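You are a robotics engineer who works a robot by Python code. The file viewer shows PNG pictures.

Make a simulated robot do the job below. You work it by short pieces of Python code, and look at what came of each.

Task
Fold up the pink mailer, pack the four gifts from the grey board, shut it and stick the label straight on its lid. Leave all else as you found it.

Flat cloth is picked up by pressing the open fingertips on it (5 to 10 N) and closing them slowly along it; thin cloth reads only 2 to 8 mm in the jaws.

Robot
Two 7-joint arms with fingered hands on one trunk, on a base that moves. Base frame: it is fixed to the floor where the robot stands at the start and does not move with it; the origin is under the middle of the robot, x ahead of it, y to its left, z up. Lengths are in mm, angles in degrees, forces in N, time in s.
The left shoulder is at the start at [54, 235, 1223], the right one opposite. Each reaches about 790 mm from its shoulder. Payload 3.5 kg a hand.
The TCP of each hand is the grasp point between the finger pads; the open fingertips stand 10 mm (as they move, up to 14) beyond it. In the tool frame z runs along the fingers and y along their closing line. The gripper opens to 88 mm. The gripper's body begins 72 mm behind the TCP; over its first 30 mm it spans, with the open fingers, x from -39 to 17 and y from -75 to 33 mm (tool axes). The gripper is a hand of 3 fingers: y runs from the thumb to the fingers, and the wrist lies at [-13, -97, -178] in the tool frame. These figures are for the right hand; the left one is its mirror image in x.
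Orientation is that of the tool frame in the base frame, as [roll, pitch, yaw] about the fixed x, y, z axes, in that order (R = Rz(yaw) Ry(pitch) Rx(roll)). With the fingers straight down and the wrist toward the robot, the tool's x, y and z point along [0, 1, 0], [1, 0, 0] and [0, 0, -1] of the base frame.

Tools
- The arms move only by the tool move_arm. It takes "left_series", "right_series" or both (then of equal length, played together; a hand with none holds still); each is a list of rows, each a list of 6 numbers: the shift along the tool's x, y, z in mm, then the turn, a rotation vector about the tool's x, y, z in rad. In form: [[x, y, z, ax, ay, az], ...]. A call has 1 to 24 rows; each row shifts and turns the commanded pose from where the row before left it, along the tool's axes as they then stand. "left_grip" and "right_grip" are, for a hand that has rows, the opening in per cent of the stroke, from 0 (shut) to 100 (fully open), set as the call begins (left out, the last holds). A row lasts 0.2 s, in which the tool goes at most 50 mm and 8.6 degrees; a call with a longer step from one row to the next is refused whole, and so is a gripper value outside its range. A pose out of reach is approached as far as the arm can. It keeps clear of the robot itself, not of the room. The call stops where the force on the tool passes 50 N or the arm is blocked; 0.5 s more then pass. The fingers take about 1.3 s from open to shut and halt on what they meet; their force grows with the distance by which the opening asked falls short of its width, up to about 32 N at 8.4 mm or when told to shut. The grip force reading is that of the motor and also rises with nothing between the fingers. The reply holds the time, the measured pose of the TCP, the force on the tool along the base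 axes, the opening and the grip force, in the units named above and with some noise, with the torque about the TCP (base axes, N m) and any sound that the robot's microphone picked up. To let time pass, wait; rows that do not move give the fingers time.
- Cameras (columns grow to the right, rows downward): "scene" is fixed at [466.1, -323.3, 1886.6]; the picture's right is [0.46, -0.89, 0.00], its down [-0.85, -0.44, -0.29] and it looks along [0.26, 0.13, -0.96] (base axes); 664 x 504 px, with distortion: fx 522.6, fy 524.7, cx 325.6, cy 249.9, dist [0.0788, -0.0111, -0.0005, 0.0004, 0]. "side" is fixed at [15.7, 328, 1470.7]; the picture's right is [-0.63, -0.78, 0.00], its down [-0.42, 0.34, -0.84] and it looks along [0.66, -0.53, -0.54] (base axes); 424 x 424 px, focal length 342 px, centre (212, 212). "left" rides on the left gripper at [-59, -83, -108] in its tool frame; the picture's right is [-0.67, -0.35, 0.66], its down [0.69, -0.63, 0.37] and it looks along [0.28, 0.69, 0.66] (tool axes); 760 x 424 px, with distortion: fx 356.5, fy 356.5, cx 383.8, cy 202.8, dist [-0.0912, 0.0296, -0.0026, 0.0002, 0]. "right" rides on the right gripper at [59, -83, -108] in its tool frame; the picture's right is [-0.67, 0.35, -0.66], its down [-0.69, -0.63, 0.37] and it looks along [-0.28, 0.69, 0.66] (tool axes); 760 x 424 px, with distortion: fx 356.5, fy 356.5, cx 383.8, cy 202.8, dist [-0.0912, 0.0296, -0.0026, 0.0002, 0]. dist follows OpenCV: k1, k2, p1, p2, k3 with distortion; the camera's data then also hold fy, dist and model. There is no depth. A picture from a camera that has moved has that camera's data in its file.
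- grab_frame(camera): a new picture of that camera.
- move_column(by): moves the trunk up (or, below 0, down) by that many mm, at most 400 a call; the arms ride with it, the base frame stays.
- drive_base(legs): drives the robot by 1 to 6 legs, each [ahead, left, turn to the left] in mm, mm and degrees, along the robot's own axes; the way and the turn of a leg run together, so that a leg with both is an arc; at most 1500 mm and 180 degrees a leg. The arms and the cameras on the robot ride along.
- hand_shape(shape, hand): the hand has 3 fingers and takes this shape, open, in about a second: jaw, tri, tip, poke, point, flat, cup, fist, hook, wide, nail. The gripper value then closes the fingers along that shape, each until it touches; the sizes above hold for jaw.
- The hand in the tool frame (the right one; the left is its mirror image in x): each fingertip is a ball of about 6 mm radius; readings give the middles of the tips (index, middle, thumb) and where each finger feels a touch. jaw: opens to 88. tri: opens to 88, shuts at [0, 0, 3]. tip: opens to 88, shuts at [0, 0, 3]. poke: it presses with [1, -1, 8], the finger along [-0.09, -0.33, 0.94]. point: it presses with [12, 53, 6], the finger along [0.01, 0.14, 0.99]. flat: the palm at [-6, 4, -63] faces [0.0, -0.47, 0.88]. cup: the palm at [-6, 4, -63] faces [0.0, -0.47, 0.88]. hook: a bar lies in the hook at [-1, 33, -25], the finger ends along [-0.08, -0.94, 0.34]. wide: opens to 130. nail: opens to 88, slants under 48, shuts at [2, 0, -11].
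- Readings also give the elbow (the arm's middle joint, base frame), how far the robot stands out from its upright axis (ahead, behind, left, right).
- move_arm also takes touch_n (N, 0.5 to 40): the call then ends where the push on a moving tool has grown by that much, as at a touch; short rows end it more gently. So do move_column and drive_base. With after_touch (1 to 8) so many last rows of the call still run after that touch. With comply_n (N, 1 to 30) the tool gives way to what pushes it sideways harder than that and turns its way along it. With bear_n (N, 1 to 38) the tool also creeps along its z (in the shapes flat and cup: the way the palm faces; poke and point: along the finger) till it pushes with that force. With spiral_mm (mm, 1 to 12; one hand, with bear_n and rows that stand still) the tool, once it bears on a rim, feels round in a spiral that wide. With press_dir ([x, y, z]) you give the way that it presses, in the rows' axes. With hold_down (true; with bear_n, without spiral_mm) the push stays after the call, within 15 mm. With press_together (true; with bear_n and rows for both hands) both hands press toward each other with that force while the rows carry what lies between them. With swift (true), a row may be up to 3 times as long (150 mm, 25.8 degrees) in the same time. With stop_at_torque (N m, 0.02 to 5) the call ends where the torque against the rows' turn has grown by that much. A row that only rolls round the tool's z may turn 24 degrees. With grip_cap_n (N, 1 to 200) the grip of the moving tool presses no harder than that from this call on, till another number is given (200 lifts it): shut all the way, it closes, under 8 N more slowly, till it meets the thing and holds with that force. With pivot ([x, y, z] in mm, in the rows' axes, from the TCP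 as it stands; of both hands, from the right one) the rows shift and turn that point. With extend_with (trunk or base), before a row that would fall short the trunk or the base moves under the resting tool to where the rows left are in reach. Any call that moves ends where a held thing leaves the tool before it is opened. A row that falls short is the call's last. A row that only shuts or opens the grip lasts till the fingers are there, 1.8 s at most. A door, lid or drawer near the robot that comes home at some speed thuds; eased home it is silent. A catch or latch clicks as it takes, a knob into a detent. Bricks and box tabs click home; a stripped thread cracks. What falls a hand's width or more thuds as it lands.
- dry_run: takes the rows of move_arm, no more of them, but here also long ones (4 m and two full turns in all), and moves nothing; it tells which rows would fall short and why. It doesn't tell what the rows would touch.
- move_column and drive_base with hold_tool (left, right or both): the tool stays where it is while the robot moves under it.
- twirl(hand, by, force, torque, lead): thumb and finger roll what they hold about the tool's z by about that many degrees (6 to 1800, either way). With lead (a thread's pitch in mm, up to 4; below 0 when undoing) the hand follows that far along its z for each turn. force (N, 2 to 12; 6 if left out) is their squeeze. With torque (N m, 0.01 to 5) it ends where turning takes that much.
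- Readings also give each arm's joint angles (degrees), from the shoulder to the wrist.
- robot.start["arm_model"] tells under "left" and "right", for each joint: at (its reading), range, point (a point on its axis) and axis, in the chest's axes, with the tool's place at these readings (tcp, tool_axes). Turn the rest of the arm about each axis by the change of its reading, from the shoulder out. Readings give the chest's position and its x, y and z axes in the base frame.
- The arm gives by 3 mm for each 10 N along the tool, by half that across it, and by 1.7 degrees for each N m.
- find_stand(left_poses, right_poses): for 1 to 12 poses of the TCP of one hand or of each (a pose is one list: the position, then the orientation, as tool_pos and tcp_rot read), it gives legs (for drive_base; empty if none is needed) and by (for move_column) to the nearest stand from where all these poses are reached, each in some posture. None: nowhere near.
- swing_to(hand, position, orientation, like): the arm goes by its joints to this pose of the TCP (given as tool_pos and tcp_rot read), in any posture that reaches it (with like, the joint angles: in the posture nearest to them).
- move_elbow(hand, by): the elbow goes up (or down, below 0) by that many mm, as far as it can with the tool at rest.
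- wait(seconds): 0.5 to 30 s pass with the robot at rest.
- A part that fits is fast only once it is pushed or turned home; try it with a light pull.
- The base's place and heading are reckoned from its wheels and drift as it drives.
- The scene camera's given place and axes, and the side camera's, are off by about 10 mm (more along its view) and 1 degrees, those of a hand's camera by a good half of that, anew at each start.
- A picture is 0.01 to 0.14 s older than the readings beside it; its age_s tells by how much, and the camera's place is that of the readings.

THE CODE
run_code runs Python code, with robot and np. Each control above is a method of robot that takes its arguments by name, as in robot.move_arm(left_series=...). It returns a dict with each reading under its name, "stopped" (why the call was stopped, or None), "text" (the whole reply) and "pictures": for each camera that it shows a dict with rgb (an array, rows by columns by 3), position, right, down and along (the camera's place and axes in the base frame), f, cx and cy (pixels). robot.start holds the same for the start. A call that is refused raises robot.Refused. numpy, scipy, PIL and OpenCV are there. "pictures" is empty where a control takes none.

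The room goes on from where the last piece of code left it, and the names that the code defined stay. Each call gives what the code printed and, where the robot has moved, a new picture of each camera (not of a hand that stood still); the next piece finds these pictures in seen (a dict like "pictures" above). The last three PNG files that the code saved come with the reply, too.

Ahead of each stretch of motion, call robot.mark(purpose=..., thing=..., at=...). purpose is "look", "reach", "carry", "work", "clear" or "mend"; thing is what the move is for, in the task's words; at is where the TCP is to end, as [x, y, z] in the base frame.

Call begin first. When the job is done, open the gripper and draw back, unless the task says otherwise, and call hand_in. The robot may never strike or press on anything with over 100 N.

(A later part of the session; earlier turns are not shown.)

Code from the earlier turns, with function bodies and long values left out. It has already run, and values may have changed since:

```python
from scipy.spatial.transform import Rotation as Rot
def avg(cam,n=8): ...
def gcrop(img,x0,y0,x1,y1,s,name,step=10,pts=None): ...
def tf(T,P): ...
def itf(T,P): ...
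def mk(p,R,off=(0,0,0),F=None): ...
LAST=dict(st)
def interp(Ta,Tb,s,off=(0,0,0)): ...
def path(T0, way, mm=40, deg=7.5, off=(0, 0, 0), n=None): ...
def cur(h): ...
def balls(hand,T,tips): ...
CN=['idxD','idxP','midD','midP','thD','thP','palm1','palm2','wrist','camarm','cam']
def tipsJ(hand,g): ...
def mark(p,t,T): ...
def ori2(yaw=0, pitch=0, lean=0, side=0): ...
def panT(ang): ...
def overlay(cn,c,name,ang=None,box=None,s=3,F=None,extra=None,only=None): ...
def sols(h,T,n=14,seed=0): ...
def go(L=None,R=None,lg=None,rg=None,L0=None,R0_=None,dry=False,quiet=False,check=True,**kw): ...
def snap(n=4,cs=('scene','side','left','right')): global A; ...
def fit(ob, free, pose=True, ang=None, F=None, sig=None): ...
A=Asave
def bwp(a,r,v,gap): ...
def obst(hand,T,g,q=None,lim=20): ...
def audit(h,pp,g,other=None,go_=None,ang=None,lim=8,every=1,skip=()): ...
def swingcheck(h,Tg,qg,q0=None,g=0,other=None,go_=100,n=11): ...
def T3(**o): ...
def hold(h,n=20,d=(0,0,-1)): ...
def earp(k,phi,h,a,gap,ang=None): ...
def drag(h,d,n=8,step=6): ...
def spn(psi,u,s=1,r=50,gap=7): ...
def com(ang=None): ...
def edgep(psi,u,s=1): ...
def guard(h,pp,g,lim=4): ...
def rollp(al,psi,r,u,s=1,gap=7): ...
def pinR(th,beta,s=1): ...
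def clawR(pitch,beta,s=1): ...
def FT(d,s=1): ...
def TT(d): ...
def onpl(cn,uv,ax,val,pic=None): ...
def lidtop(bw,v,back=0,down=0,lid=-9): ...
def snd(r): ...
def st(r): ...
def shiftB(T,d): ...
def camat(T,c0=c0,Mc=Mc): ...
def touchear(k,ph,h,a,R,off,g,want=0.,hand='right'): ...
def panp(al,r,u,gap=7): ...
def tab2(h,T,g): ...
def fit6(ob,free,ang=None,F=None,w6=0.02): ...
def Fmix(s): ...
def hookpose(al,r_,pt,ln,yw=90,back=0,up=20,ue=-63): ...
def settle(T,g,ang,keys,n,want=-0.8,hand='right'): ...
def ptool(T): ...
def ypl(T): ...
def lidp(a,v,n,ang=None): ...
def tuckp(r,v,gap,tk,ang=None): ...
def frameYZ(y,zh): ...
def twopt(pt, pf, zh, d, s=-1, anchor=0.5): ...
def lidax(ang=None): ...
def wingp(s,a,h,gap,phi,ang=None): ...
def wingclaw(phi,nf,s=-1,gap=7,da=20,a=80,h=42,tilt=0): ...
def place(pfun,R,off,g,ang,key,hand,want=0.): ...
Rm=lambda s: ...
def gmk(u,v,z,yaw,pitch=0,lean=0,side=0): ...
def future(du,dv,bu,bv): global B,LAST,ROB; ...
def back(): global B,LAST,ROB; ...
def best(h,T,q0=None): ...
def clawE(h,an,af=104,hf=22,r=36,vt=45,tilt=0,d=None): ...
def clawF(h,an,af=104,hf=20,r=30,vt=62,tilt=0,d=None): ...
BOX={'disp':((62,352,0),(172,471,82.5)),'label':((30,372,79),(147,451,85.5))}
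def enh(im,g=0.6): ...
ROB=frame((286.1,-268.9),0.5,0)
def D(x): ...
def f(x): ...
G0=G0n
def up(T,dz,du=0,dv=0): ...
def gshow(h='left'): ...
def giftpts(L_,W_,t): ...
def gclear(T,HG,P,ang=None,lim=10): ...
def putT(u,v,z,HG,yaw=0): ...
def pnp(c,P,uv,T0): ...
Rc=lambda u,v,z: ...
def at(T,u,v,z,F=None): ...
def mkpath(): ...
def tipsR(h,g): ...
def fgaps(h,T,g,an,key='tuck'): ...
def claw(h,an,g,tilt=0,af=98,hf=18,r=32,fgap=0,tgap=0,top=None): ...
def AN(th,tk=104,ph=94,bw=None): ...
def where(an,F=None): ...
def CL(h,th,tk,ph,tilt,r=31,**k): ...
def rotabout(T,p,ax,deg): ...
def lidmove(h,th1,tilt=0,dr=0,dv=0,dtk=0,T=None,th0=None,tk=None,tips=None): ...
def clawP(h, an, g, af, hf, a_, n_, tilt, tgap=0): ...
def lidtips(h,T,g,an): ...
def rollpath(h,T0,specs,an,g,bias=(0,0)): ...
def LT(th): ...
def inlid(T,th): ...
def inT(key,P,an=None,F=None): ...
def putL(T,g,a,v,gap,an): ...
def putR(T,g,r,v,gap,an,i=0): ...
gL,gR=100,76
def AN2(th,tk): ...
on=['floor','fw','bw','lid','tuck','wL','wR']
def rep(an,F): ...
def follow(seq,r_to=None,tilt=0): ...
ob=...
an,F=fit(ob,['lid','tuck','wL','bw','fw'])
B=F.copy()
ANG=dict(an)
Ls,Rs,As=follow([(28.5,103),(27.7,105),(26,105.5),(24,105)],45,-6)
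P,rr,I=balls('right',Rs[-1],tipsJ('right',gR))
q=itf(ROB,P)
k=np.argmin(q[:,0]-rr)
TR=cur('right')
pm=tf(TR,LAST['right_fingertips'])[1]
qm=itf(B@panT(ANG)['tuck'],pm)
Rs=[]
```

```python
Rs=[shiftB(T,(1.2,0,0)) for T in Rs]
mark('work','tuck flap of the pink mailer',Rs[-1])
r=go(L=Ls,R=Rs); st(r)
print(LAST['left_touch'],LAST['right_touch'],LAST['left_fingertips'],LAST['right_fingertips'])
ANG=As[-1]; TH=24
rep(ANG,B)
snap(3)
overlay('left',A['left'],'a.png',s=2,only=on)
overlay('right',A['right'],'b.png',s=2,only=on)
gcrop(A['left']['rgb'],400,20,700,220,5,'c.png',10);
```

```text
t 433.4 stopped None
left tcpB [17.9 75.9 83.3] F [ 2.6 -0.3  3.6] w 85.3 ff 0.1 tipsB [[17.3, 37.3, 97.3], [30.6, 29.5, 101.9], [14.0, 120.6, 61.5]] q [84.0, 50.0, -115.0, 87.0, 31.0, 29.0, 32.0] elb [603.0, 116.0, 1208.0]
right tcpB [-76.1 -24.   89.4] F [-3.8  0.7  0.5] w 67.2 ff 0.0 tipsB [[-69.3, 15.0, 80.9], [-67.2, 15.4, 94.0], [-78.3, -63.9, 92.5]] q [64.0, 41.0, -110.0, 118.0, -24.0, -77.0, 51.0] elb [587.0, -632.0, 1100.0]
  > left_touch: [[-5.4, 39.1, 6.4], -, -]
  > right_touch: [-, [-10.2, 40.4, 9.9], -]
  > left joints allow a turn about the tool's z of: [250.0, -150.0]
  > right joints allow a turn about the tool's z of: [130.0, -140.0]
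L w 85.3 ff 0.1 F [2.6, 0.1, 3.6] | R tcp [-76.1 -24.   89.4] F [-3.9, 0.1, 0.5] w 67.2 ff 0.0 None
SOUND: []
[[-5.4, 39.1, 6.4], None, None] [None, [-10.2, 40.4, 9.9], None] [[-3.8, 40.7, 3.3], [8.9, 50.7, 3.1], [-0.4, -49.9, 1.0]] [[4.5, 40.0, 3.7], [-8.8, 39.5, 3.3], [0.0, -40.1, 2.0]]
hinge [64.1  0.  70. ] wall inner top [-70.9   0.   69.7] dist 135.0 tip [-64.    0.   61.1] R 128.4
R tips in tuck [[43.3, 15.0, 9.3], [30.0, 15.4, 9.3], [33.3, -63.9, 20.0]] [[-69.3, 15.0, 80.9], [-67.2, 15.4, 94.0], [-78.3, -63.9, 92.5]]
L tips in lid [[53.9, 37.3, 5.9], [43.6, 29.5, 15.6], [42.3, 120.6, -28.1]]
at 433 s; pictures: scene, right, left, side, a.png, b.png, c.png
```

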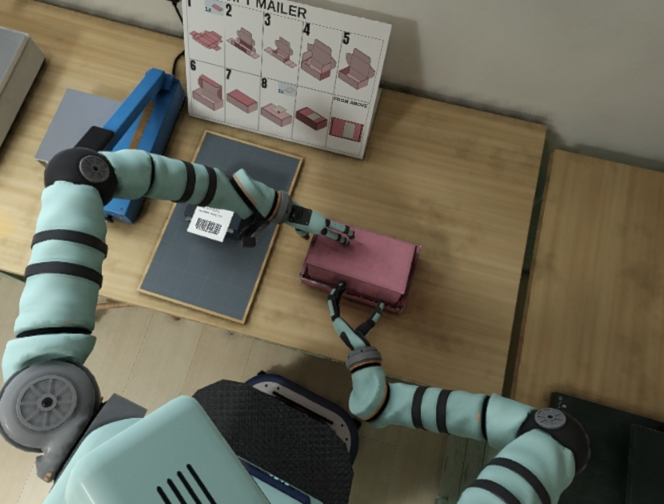

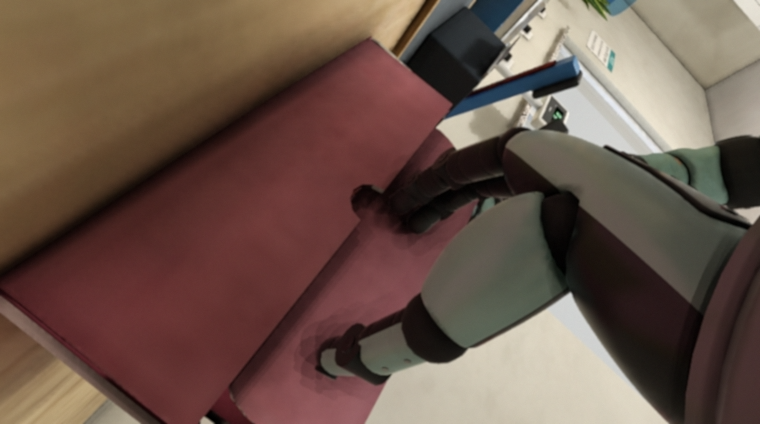

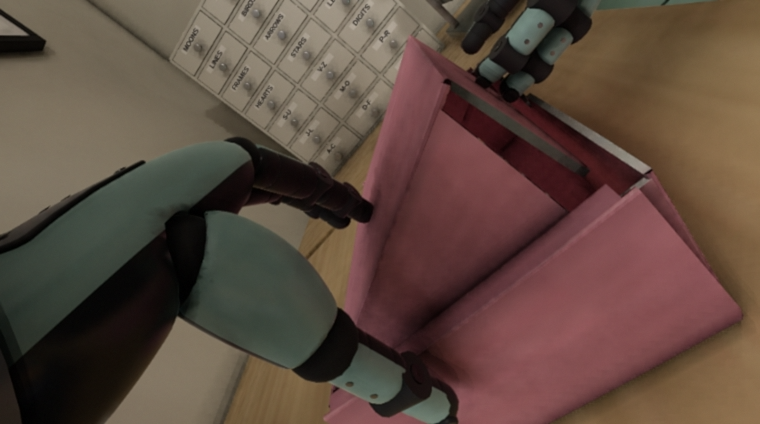

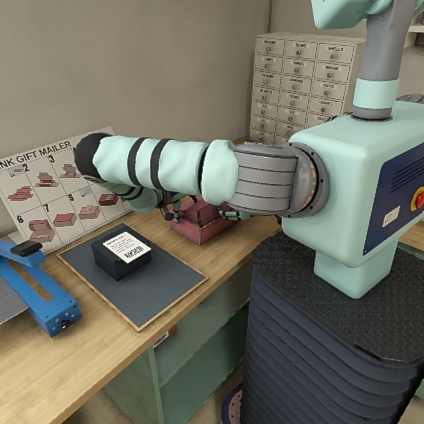

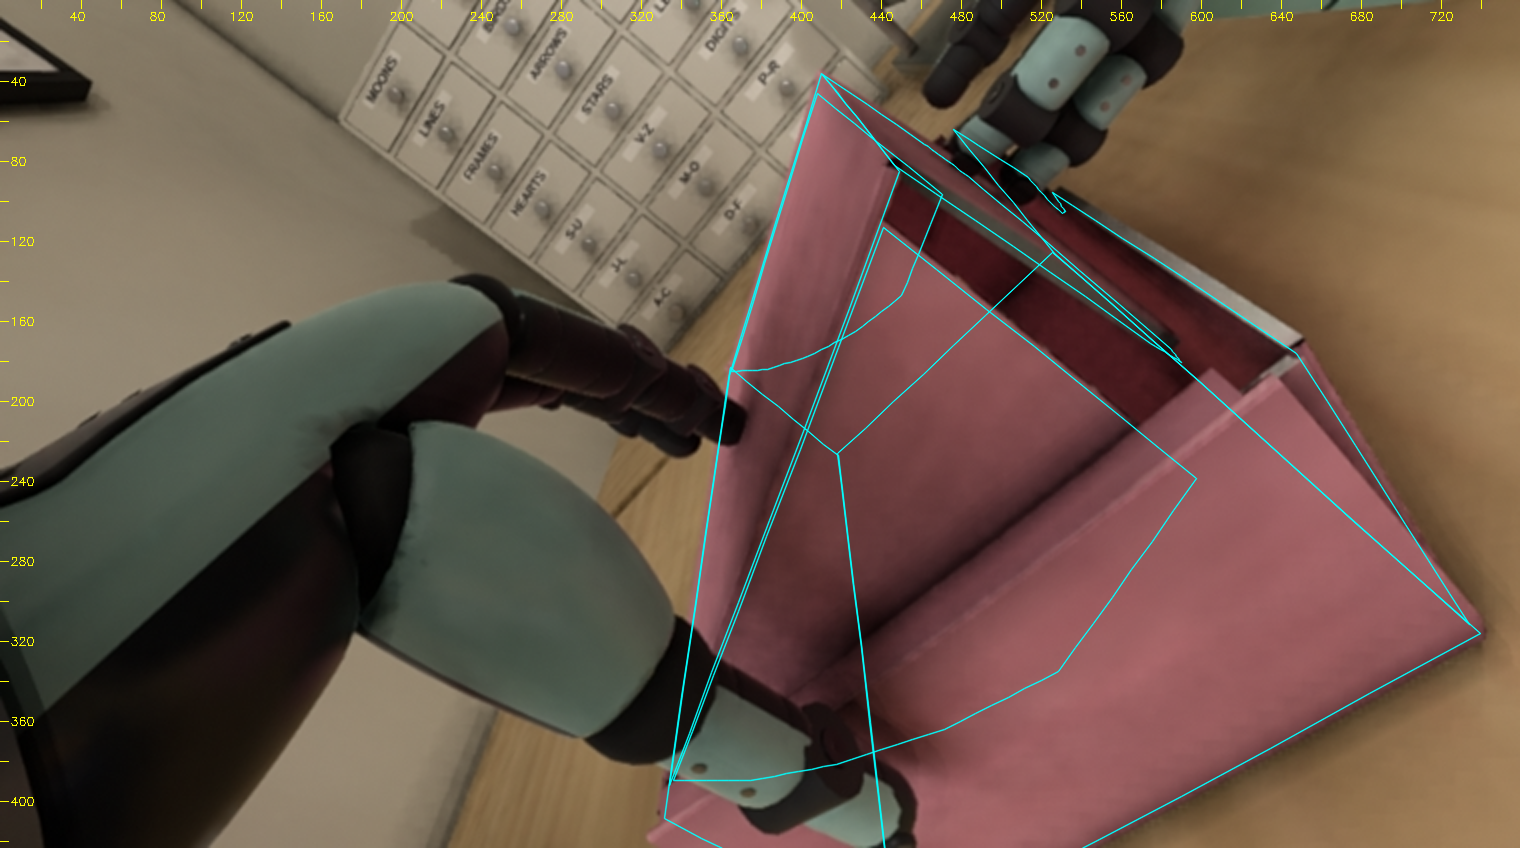

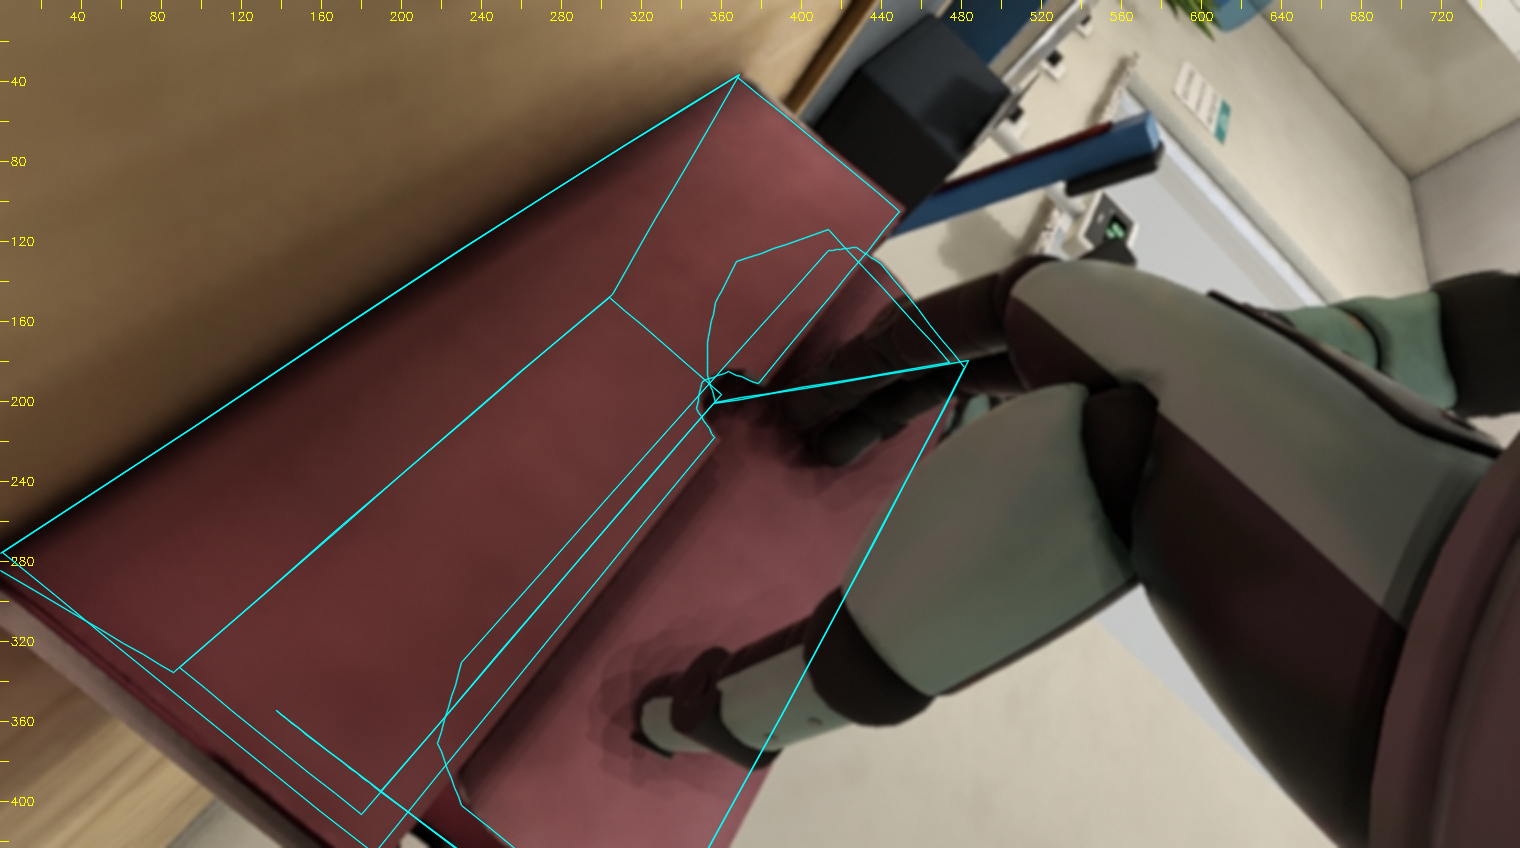

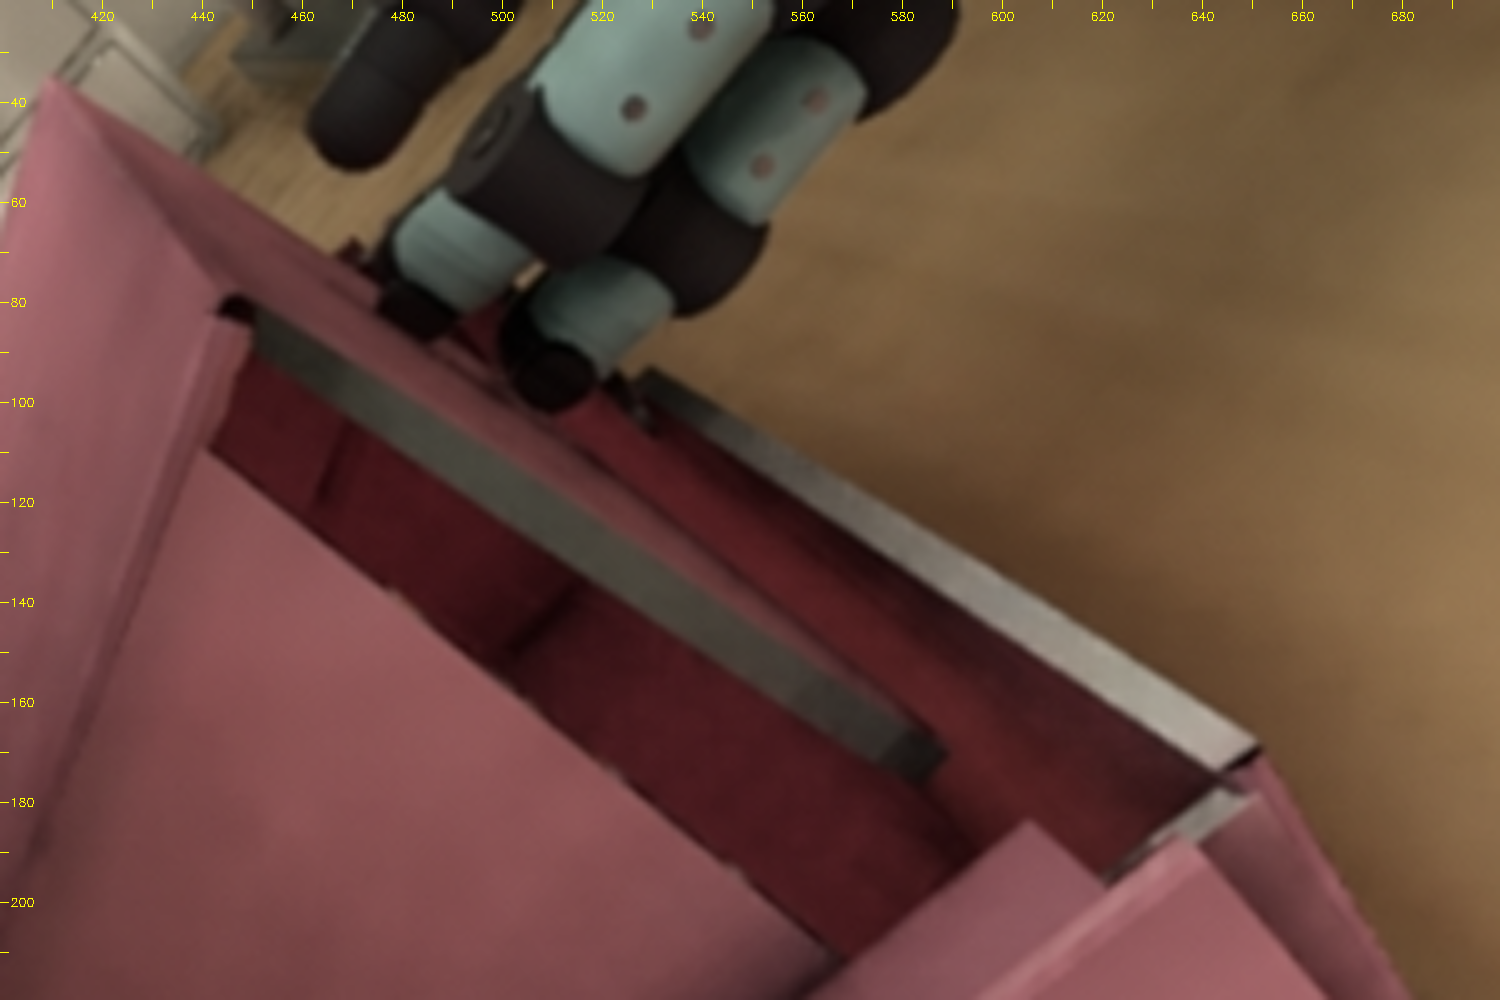

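```python
S=avg('scene',24); D=avg('side',24)
gcrop(S['rgb'],250,60,390,165,10,'a.png',10)
gcrop(S['rgb'],170,160,270,260,10,'b.png',10)
gcrop(D['rgb'],80,210,170,295,12,'c.png',10);
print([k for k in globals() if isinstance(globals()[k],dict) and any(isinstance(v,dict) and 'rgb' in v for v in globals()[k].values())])
import os; print(os.listdir('.'))
```

```text
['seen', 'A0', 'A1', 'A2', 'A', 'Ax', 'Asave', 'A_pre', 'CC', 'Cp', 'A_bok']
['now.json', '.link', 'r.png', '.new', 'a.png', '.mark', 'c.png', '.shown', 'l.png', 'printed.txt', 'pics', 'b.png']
at 433 s; pictures: a.png, b.png, c.png
```

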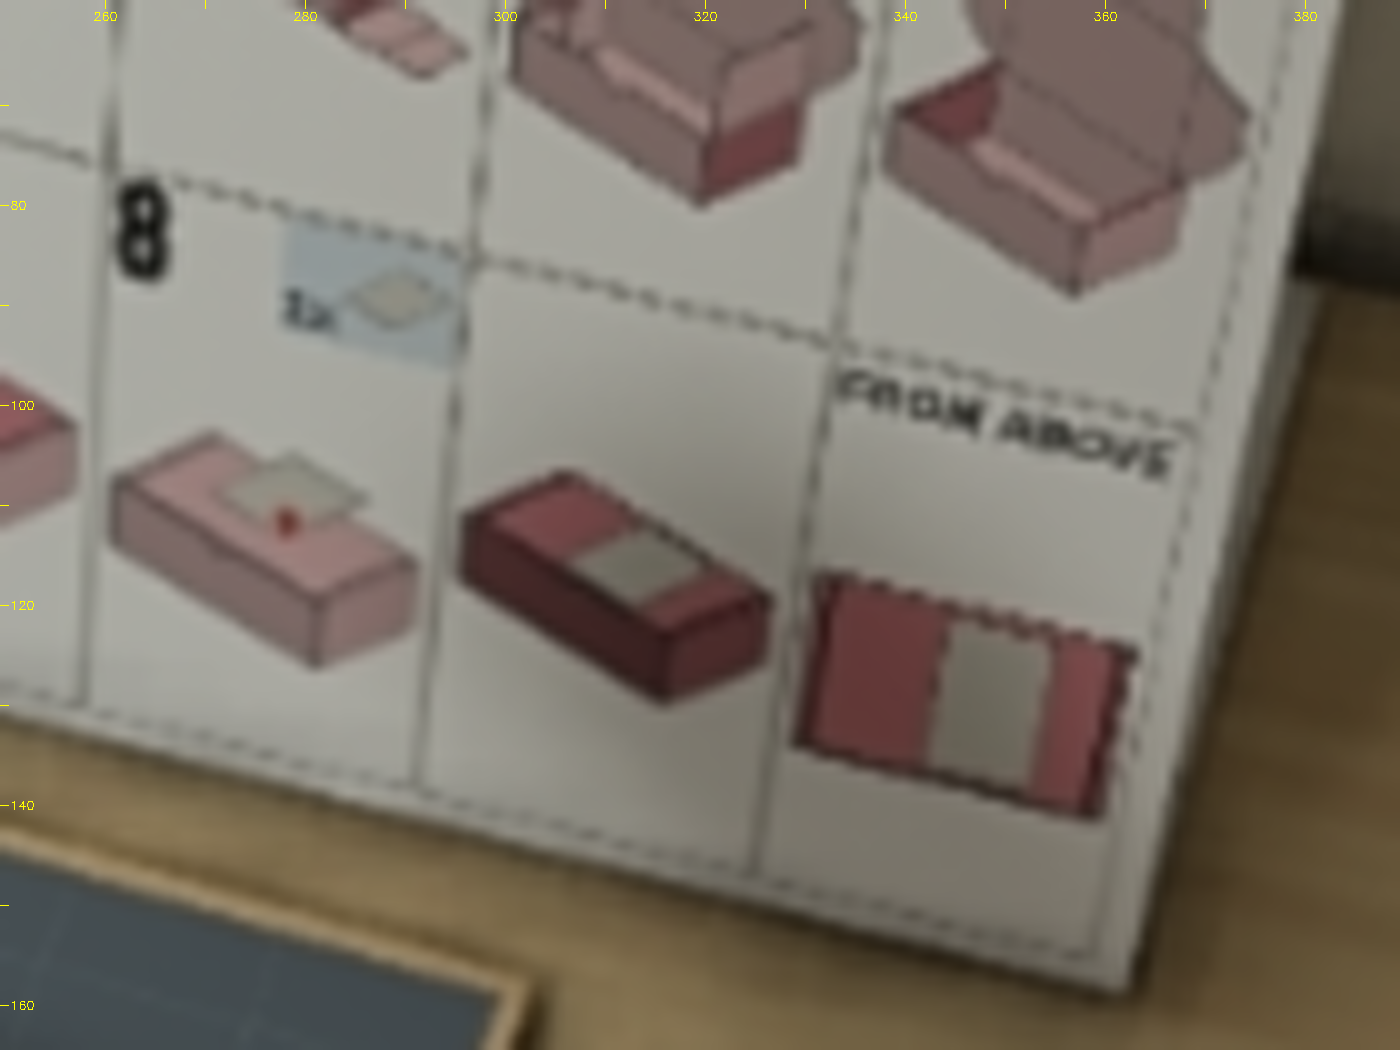

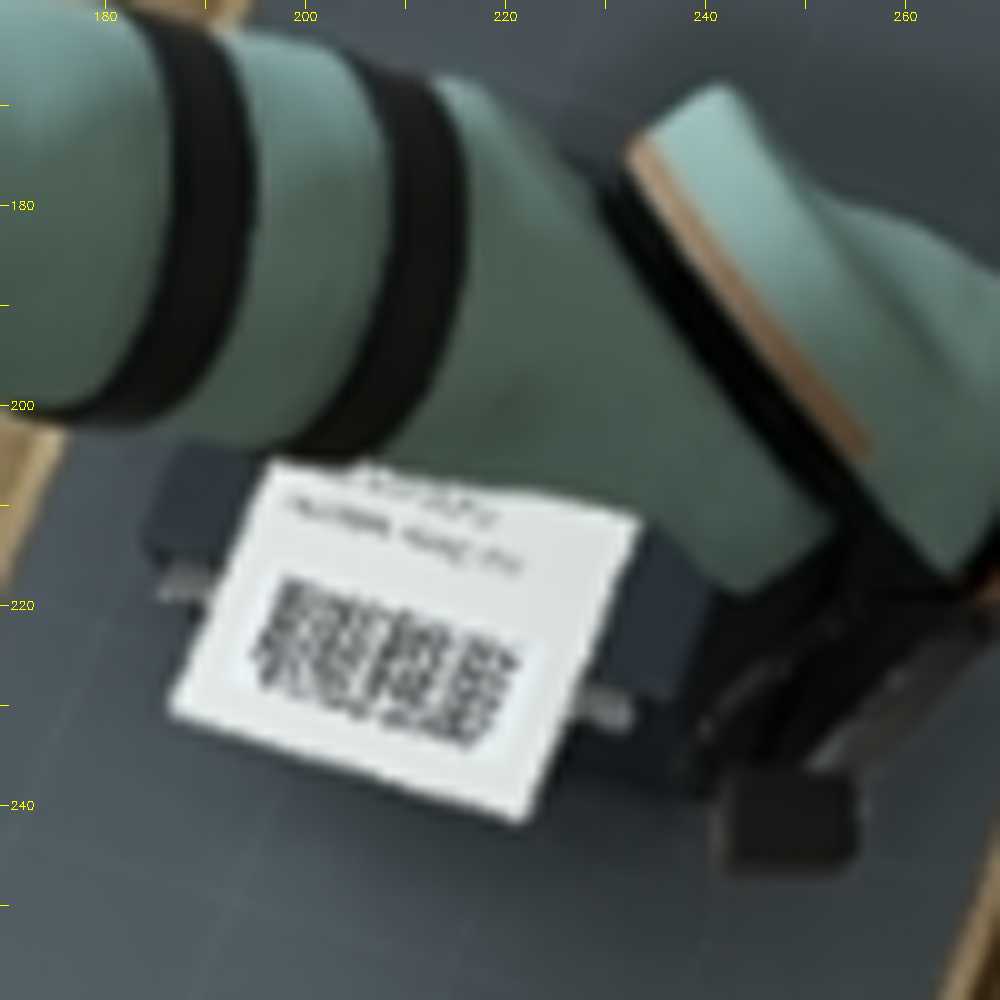

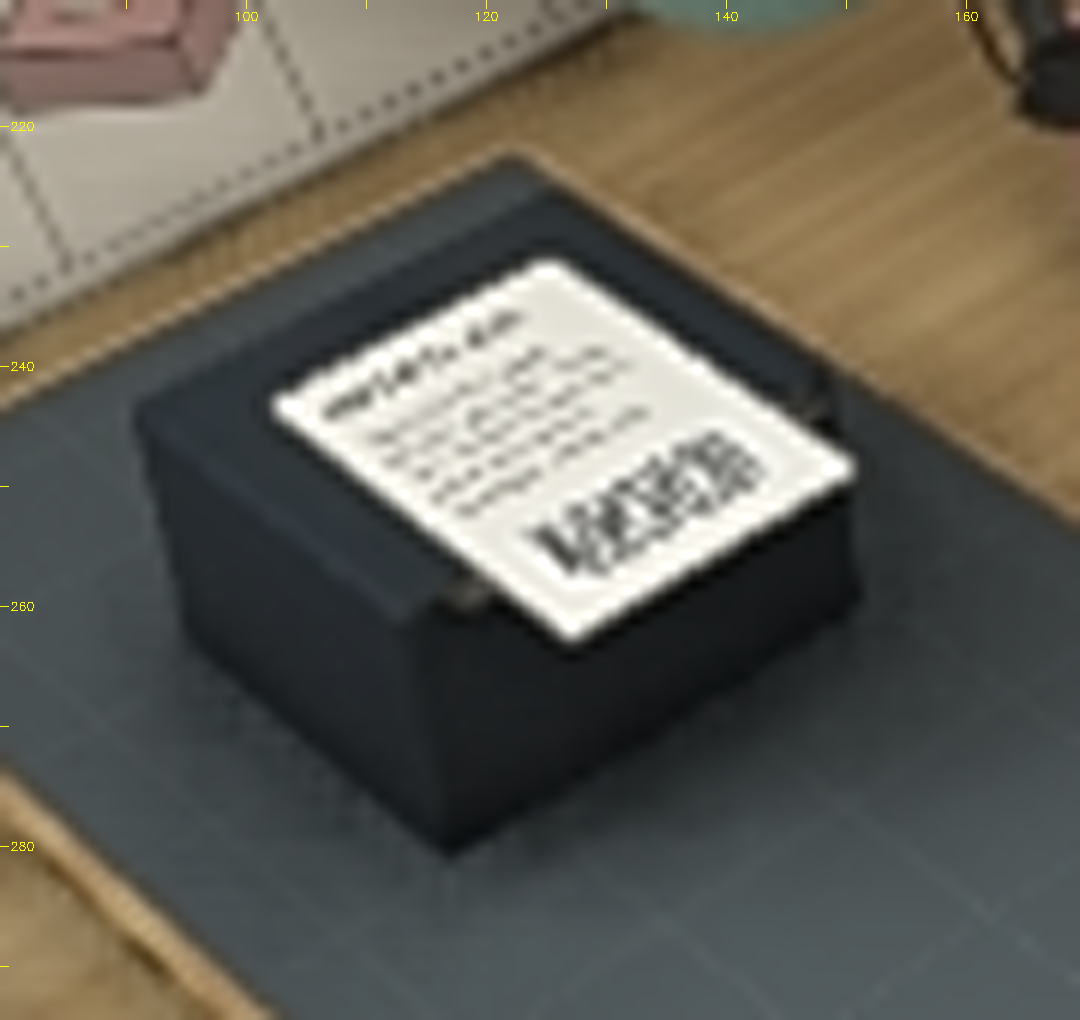

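```python
print('G0',G0[:3,3],np.degrees(np.arctan2(G0[1,0],G0[0,0])),'B',B[:3,3],np.degrees(np.arctan2(B[1,0],B[0,0])),BOX)
def upd_R(d,yaw=0,flip=True):
    d=np.radians(d); z=np.array([np.cos(d),0,-np.sin(d)]); y=np.array([-np.sin(d),0,-np.cos(d)])*(1 if flip else -1)
    return Rot.from_euler('z',yaw,degrees=True).as_matrix()@np.c_[np.cross(y,z),y,z]
def PP(F,p,R):
    T=np.eye(4); T[:3,:3]=R; T[:3,3]=p; return F@T
for nm,T in (('pick flip',PP(G0,(44,412,83),upd_R(5))),('place flip',PP(B,(-44,-18,100),upd_R(25))),('pick norm',PP(G0,(44,412,83),upd_R(25,0,False))),('place norm',PP(B,(-44,-18,95),upd_R(28,0,False)))):
    print(nm,T[:3,3].round()); print(sols('left',T))
```

```text
G0 [ 711.7106769  -369.33356502  800.5       ] 10.123165768604675 B [ 774.43423911 -262.62707927  800.5       ] 8.84436914750116 {'disp': ((63.5, 352, 0), (172, 471, 82.5)), 'label': ((30, 372, 79), (147, 451, 85.5)), 'card': ((335, 150, 0), (420, 600, 300))}
pick flip [683.  44. 883.]
[([-484, 248, 120], [-13, -13, 9, 130, 158, 75, -32], 5), ([-475, 205, 129], [-11, -22, 15, 130, 159, 75, -43], 1), ([-445, 463, 154], [-11, 32, -15, 131, 154, 78, 20], 10), ([-368, 540, 226], [1, 56, -35, 131, 152, 81, 49], 12), ([-350, 548, 243], [4, 60, -40, 131, 151, 81, 54], 12), ([-322, 555, 268], [12, 66, -50, 132, 18, -82, -70], 12), ([-316, 556, 275], [14, 67, -52, 132, 18, -83, -68], 12), ([-306, 557, 284], [17, 68, -56, 132, 150, 83, 67], 11), ([-271, 555, 315], [29, 73, -71, 132, 149, 84, 77], 11), ([-257, 551, 328], [36, 74, -79, 133, 18, -85, -50], 11), ([-208, 529, 370], [58, 73, -105, 132, 18, -87, -35], 11)]
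place flip [ 734. -287.  900.]
[([-298, 196, 148], [28, -11, -39, 96, 116, 130, 4], 11), ([-298, 196, 148], [28, -11, -39, 96, 30, -130, -82], 11), ([-334, 171, 148], [22, -19, -33, 95, 110, 124, -1], 4), ([-344, 163, 149], [21, -21, -32, 95, 109, 122, -2], 2), ([-349, 159, 150], [20, -22, -31, 95, 10, -121, -100], 1), ([-349, 159, 150], [20, -22, -31, 95, 108, 121, -3], 1), ([-349, 159, 150], [20, -22, -31, 95, 108, 121, -3], 1), ([-349, 159, 150], [20, -22, -31, 95, 10, -121, -100], 1), ([-213, 241, 184], [44, 4, -54, 97, 57, -133, -57], 26), ([-157, 256, 239], [58, 12, -68, 97, 162, 124, 48], 1), ([-108, 237, 351], [82, 17, -91, 97, -163, 101, 82], 1), ([-108, 237, 351], [82, 17, -91, 97, -163, 101, 82], 1), ([-105, 214, 402], [93, 16, -102, 97, -150, 88, 95], 14), ([-105, 211, 406], [94, 15, -103, 97, -148, 87, 96], 15)]
pick norm [683.  44. 883.]
[([-527, 309, 127], [-22, -2, 5, 110, -9, 21, 1], 21), ([-527, 320, 128], [-23, 1, 3, 110, 0, 21, -7], 23), ([-516, 246, 129], [-20, -15, 16, 110, -53, 28, 35], 8), ([-526, 352, 131], [-23, 7, -2, 110, 23, 23, -28], 30), ([-502, 211, 134], [-17, -22, 23, 110, -70, 35, 43], 1), ([-502, 211, 134], [-17, -22, 23, 110, -70, 35, 43], 1), ([-455, 492, 175], [-14, 40, -29, 110, -82, -59, 139], 33), ([-437, 506, 185], [-11, 44, -34, 111, 69, 65, -75], 33), ([-428, 512, 190], [-10, 46, -37, 111, -73, -68, 141], 31), ([-394, 529, 209], [-3, 53, -47, 111, 71, 80, -80], 32), ([-390, 531, 211], [-2, 53, -48, 111, 71, 81, -81], 32), ([-362, 538, 225], [4, 57, -57, 111, 72, 90, -83], 32), ([-358, 538, 227], [5, 58, -58, 111, 72, 91, -84], 32)]
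place norm [ 734. -287.  895.]
[([-379, 249, 113], [10, -5, -51, 85, 61, 74, -108], 18), ([-385, 245, 113], [8, -6, -50, 85, -80, -72, 113], 17), ([-389, 243, 114], [8, -6, -49, 85, 59, 71, -106], 16), ([-375, 251, 114], [10, -4, -52, 85, -76, -75, 114], 19), ([-367, 255, 114], [12, -3, -54, 85, 63, 77, -109], 20), ([-366, 255, 114], [12, -3, -54, 85, 63, 78, -110], 20), ([-425, 218, 119], [1, -13, -42, 85, -97, -59, 113], 10), ([-320, 271, 122], [21, 3, -63, 85, -57, -92, 120], 25), ([-304, 274, 127], [24, 4, -67, 86, 70, 97, -116], 27), ([-460, 182, 136], [-7, -22, -33, 84, 35, 47, -86], 1), ([-460, 182, 136], [-7, -22, -33, 84, -120, -47, 118], 1), ([-460, 182, 136], [-7, -22, -33, 84, 35, 47, -86], 1), ([-460, 182, 136], [-7, -22, -33, 84, -120, -47, 118], 1)]
at 433 s; pictures: none, as the robot has not moved
```

```python
TR=cur('right')
RH=mk((-52,-18,112),ori2(90,0))
print(np.round(B[:3,:3].T@RH[:3,:3],2).T.tolist())
w1=shiftB(TR,(-9,0,1)); w2=shiftB(interp(TR,RH,0.18),(0,0,0)); w2[:3,3]=tf(B,[-100,-23,104])
w3=interp(TR,RH,0.5); w3[:3,3]=tf(B,[-92,-21,124]); w4=interp(TR,RH,0.8); w4[:3,3]=tf(B,[-68,-19,124])
pR=path(TR,[w1,w2,w3,w4,RH],deg=8.3)
ths=np.interp(np.arange(len(pR)),[0,len(pR)-4,len(pR)],[22,8,8])
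pL,_,As=follow([(t,100-(24-t)*0.6) for t in ths])
print(len(pR))
audit('right',pR,47,pL,gL,As,15); audit('left',pL,gL,None,None,As,10,every=3)
go(L=pL,R=pR,dry=True);
```

```text
[[-1.0, 0.0, 0.0], [0.0, 1.0, 0.0], [0.0, 0.0, -1.0]]
12
0 [-85, -24, 90] [('fw', 'idxD', 10.0), ('tuck', 'idxD', 9.1)] [] (84, 'idxD', 'midD') [64, 41, -111, 119, -25, -78, 51] 0.0 [-245, -339, 299]
1 [-93, -23, 97] [] [] (90, 'idxD', 'midD') [67, 43, -110, 124, -17, -75, 50] 0.0 [-240, -345, 318]
2 [-100, -23, 104] [] [] (96, 'idxD', 'midD') [70, 45, -109, 128, -9, -72, 49] 0.0 [-235, -349, 339]
3 [-98, -22, 109] [] [] (92, 'idxP', 'midD') [75, 47, -109, 129, -2, -66, 49] 0.0 [-229, -350, 362]
4 [-96, -22, 114] [] [] (89, 'idxP', 'midD') [79, 48, -109, 130, 5, -60, 49] 0.0 [-223, -349, 386]
5 [-94, -21, 119] [] [] (85, 'idxP', 'midD') [84, 49, -109, 129, 11, -52, 48] 0.0 [-219, -347, 411]
6 [-92, -21, 124] [] [] (83, 'idxP', 'midD') [90, 49, -110, 127, 17, -44, 47] 0.0 [-215, -342, 436]
7 [-84, -20, 124] [] [] (75, 'idxP', 'midD') [96, 48, -114, 123, 23, -32, 45] 0.0 [-209, -329, 464]
8 [-76, -20, 124] [] [] (67, 'idxP', 'midD') [103, 45, -120, 117, 29, -17, 43] 0.0 [-202, -306, 494]
9 [-68, -19, 124] [] [] (60, 'idxP', 'midD') [111, 40, -128, 109, 30, -1, 44] 0.0 [-194, -272, 522]
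10 [-60, -19, 118] [] [] (51, 'idxP', 'midD') [114, 33, -135, 101, 28, 15, 48] 0.0 [-186, -238, 529]
11 [-52, -18, 112] [('lid', 'idxD', 14.3), ('tuck', 'idxD', 14.6)] [] (39, 'idxP', 'midP') [114, 27, -140, 91, 23, 31, 52] 0.0 [-178, -212, 522]
0 [17, 76, 82] [('lid', 'idxD', 2.0), ('eBL', 'thD', 6.8), ('oL', 'thD', 4.6), ('sL', 'thD', 6.1)] []  [83, 50, -115, 86, 31, 29, 32] 0.0 [-112, 401, 404]
3 [15, 76, 77] [('lid', 'idxD', 2.2), ('eBL', 'thD', 6.6), ('oL', 'thD', 4.6), ('sL', 'thD', 6.8)] []  [83, 49, -115, 86, 31, 29, 32] 0.0 [-113, 401, 400]
6 [13, 76, 73] [('lid', 'idxD', 2.3), ('eBL', 'thD', 6.6), ('oL', 'thD', 4.6), ('sL', 'thD', 7.3)] []  [82, 49, -114, 86, 31, 29, 31] 0.0 [-113, 401, 396]
9 [12, 76, 69] [('lid', 'idxD', 2.4), ('eBL', 'thD', 6.6), ('oL', 'thD', 4.6), ('sL', 'thD', 7.6)] []  [81, 49, -114, 86, 31, 29, 31] 0.0 [-114, 401, 394]
11 [12, 76, 69] [('lid', 'idxD', 2.4), ('eBL', 'thD', 6.6), ('oL', 'thD', 4.6), ('sL', 'thD', 7.6)] []  [81, 49, -114, 86, 31, 29, 31] 0.0 [-114, 401, 394]
every row is in reach
left fingertips at the last pose, as now bent (base frame): [[779.0, -225.0, 883.0], [793.0, -229.0, 888.0], [763.0, -142.0, 848.0]]
right fingertips at the last pose, as now bent (base frame): [[715.0, -251.0, 908.0], [729.0, -249.0, 908.0], [732.0, -329.0, 909.0]]
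at 433 s; pictures: scene, side
```

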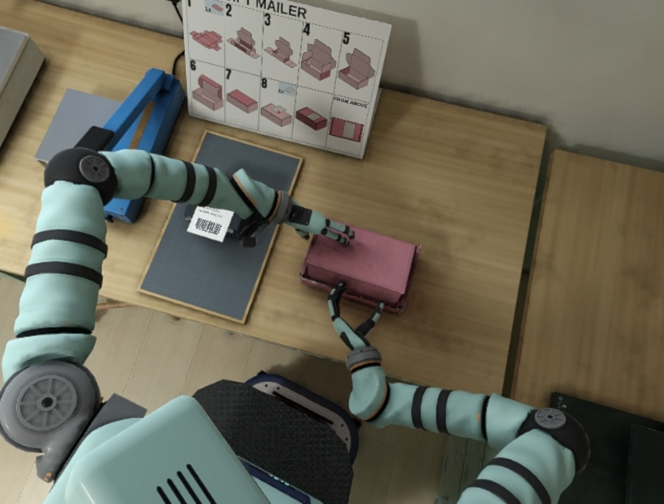

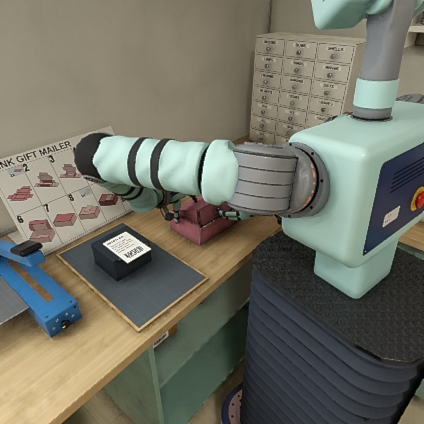

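```python
mark('work','lid of the pink mailer',RH)
r=go(L=pL,R=pR,rg=47); st(r)
print(LAST['left_touch'],LAST['right_touch'],LAST['left_fingertips'],LAST['right_fingertips'])
ANG=As[-1]; TH=8
rep(ANG,B)
snap(3)
overlay('left',A['left'],'a.png',s=2,only=on)
overlay('right',A['right'],'b.png',s=2,only=on);
```

```text
t 436.3 stopped None
left tcpB [12.1 75.7 71.5] F [2.4 0.2 5.6] w 85.3 ff 0.0 tipsB [[10.2, 36.3, 84.3], [24.8, 29.4, 90.3], [8.2, 120.3, 49.5]] q [82.0, 50.0, -114.0, 88.0, 31.0, 28.0, 31.0] elb [598.0, 120.0, 1197.0]
right tcpB [-52.3 -18.3 110. ] F [-0.1  0.3 -0.9] w 41.2 ff 0.0 tipsB [[-57.6, 9.0, 106.6], [-42.3, 8.4, 106.8], [-52.6, -44.8, 107.4]] q [118.0, 24.0, -145.0, 93.0, 34.0, 33.0, 44.0] elb [623.0, -482.0, 1331.0]
  > left_touch: [[-6.0, 39.3, 7.4], -, -]
  > left joints allow a turn about the tool's z of: [250.0, -140.0]
  > right joints allow a turn about the tool's z of: [130.0, -120.0]
L w 85.3 ff 0.0 F [2.3, 0.6, 5.6] | R tcp [-52.3 -18.3 110. ] F [-0.1, 0.3, -0.9] w 41.2 ff 0.0 None
SOUND: []
Traceback (most recent call last):
  File "code300", line 3, in <module>
    print(LAST['left_touch'],LAST['right_touch'],LAST['left_fingertips'],LAST['right_fingertips'])
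                             ~~~~^^^^^^^^^^^^^^^
KeyError: 'right_touch'
at 436 s; pictures: scene, right, left, side
```

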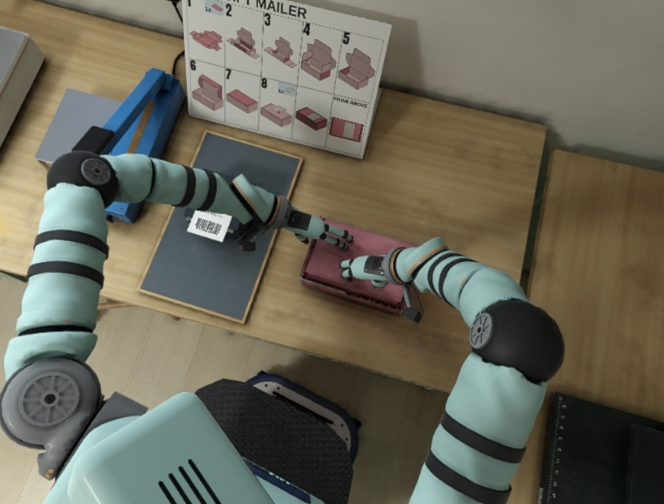

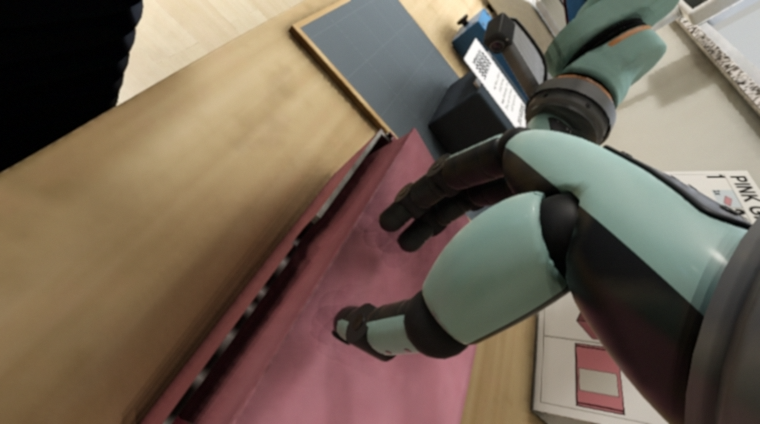

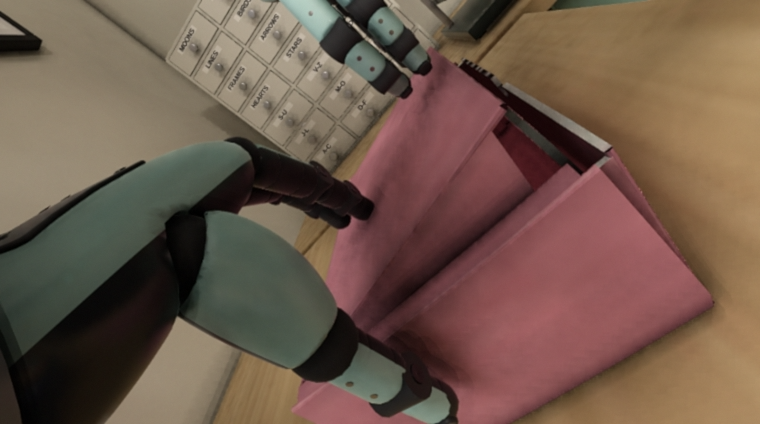

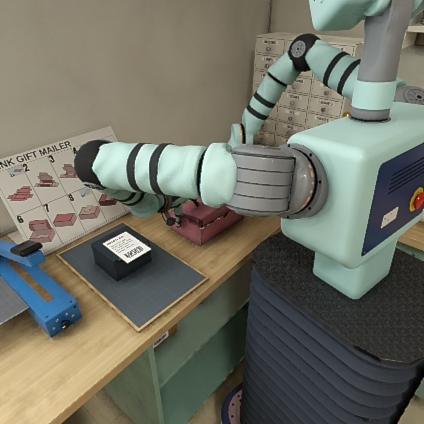

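```python
ANG=As[-1]; TH=8
TR=cur('right'); Tn=mk((-52,-18,77.5),ori2(90,0))
mark('work','lid of the pink mailer',Tn)
r=go(R=path(TR,[(Tn,5)]),touch_n=13); st(r)
ANG=AN(0,88,89); rep(ANG,B)
snap(3)
overlay('left',A['left'],'a.png',s=2,only=on)
overlay('right',A['right'],'b.png',s=2,only=on);
```

```text
t 438.2 stopped None
right tcpB [-51.7 -18.3  79. ] F [ 0.2 -0.3  1.3] w 40.6 ff 0.1 tipsB [[-56.8, 7.0, 74.9], [-41.8, 8.3, 76.1], [-52.0, -44.8, 76.0]] q [109.0, 27.0, -138.0, 89.0, 22.0, 29.0, 52.0] elb [638.0, -508.0, 1294.0]
  > right_touch: [[8.3, 27.6, 9.4], -, [3.2, -31.3, 9.6]]
  > right joints allow a turn about the tool's z of: [130.0, -130.0]
L w 87.0 ff 0.0 F [0.2, -0.8, -1.1] | R tcp [-51.7 -18.3  79. ] F [0.2, -0.3, 1.3] w 40.6 ff 0.1 None
SOUND: []
hinge [64.1  0.  70. ] wall inner top [-70.9   0.   69.7] dist 135.0 tip [-67.6   0.    8. ] R 145.5
R tips in tuck [[-5.2, 7.0, -7.5], [-7.0, 8.3, -22.4], [-6.4, -44.8, -12.2]] [[-56.8, 7.0, 74.9], [-41.8, 8.3, 76.1], [-52.0, -44.8, 76.0]]
L tips in lid [[54.1, 32.6, 14.2], [40.4, 29.4, 17.5], [56.9, 120.8, -22.6]]
at 438 s; pictures: scene, right, side, a.png, b.png
```

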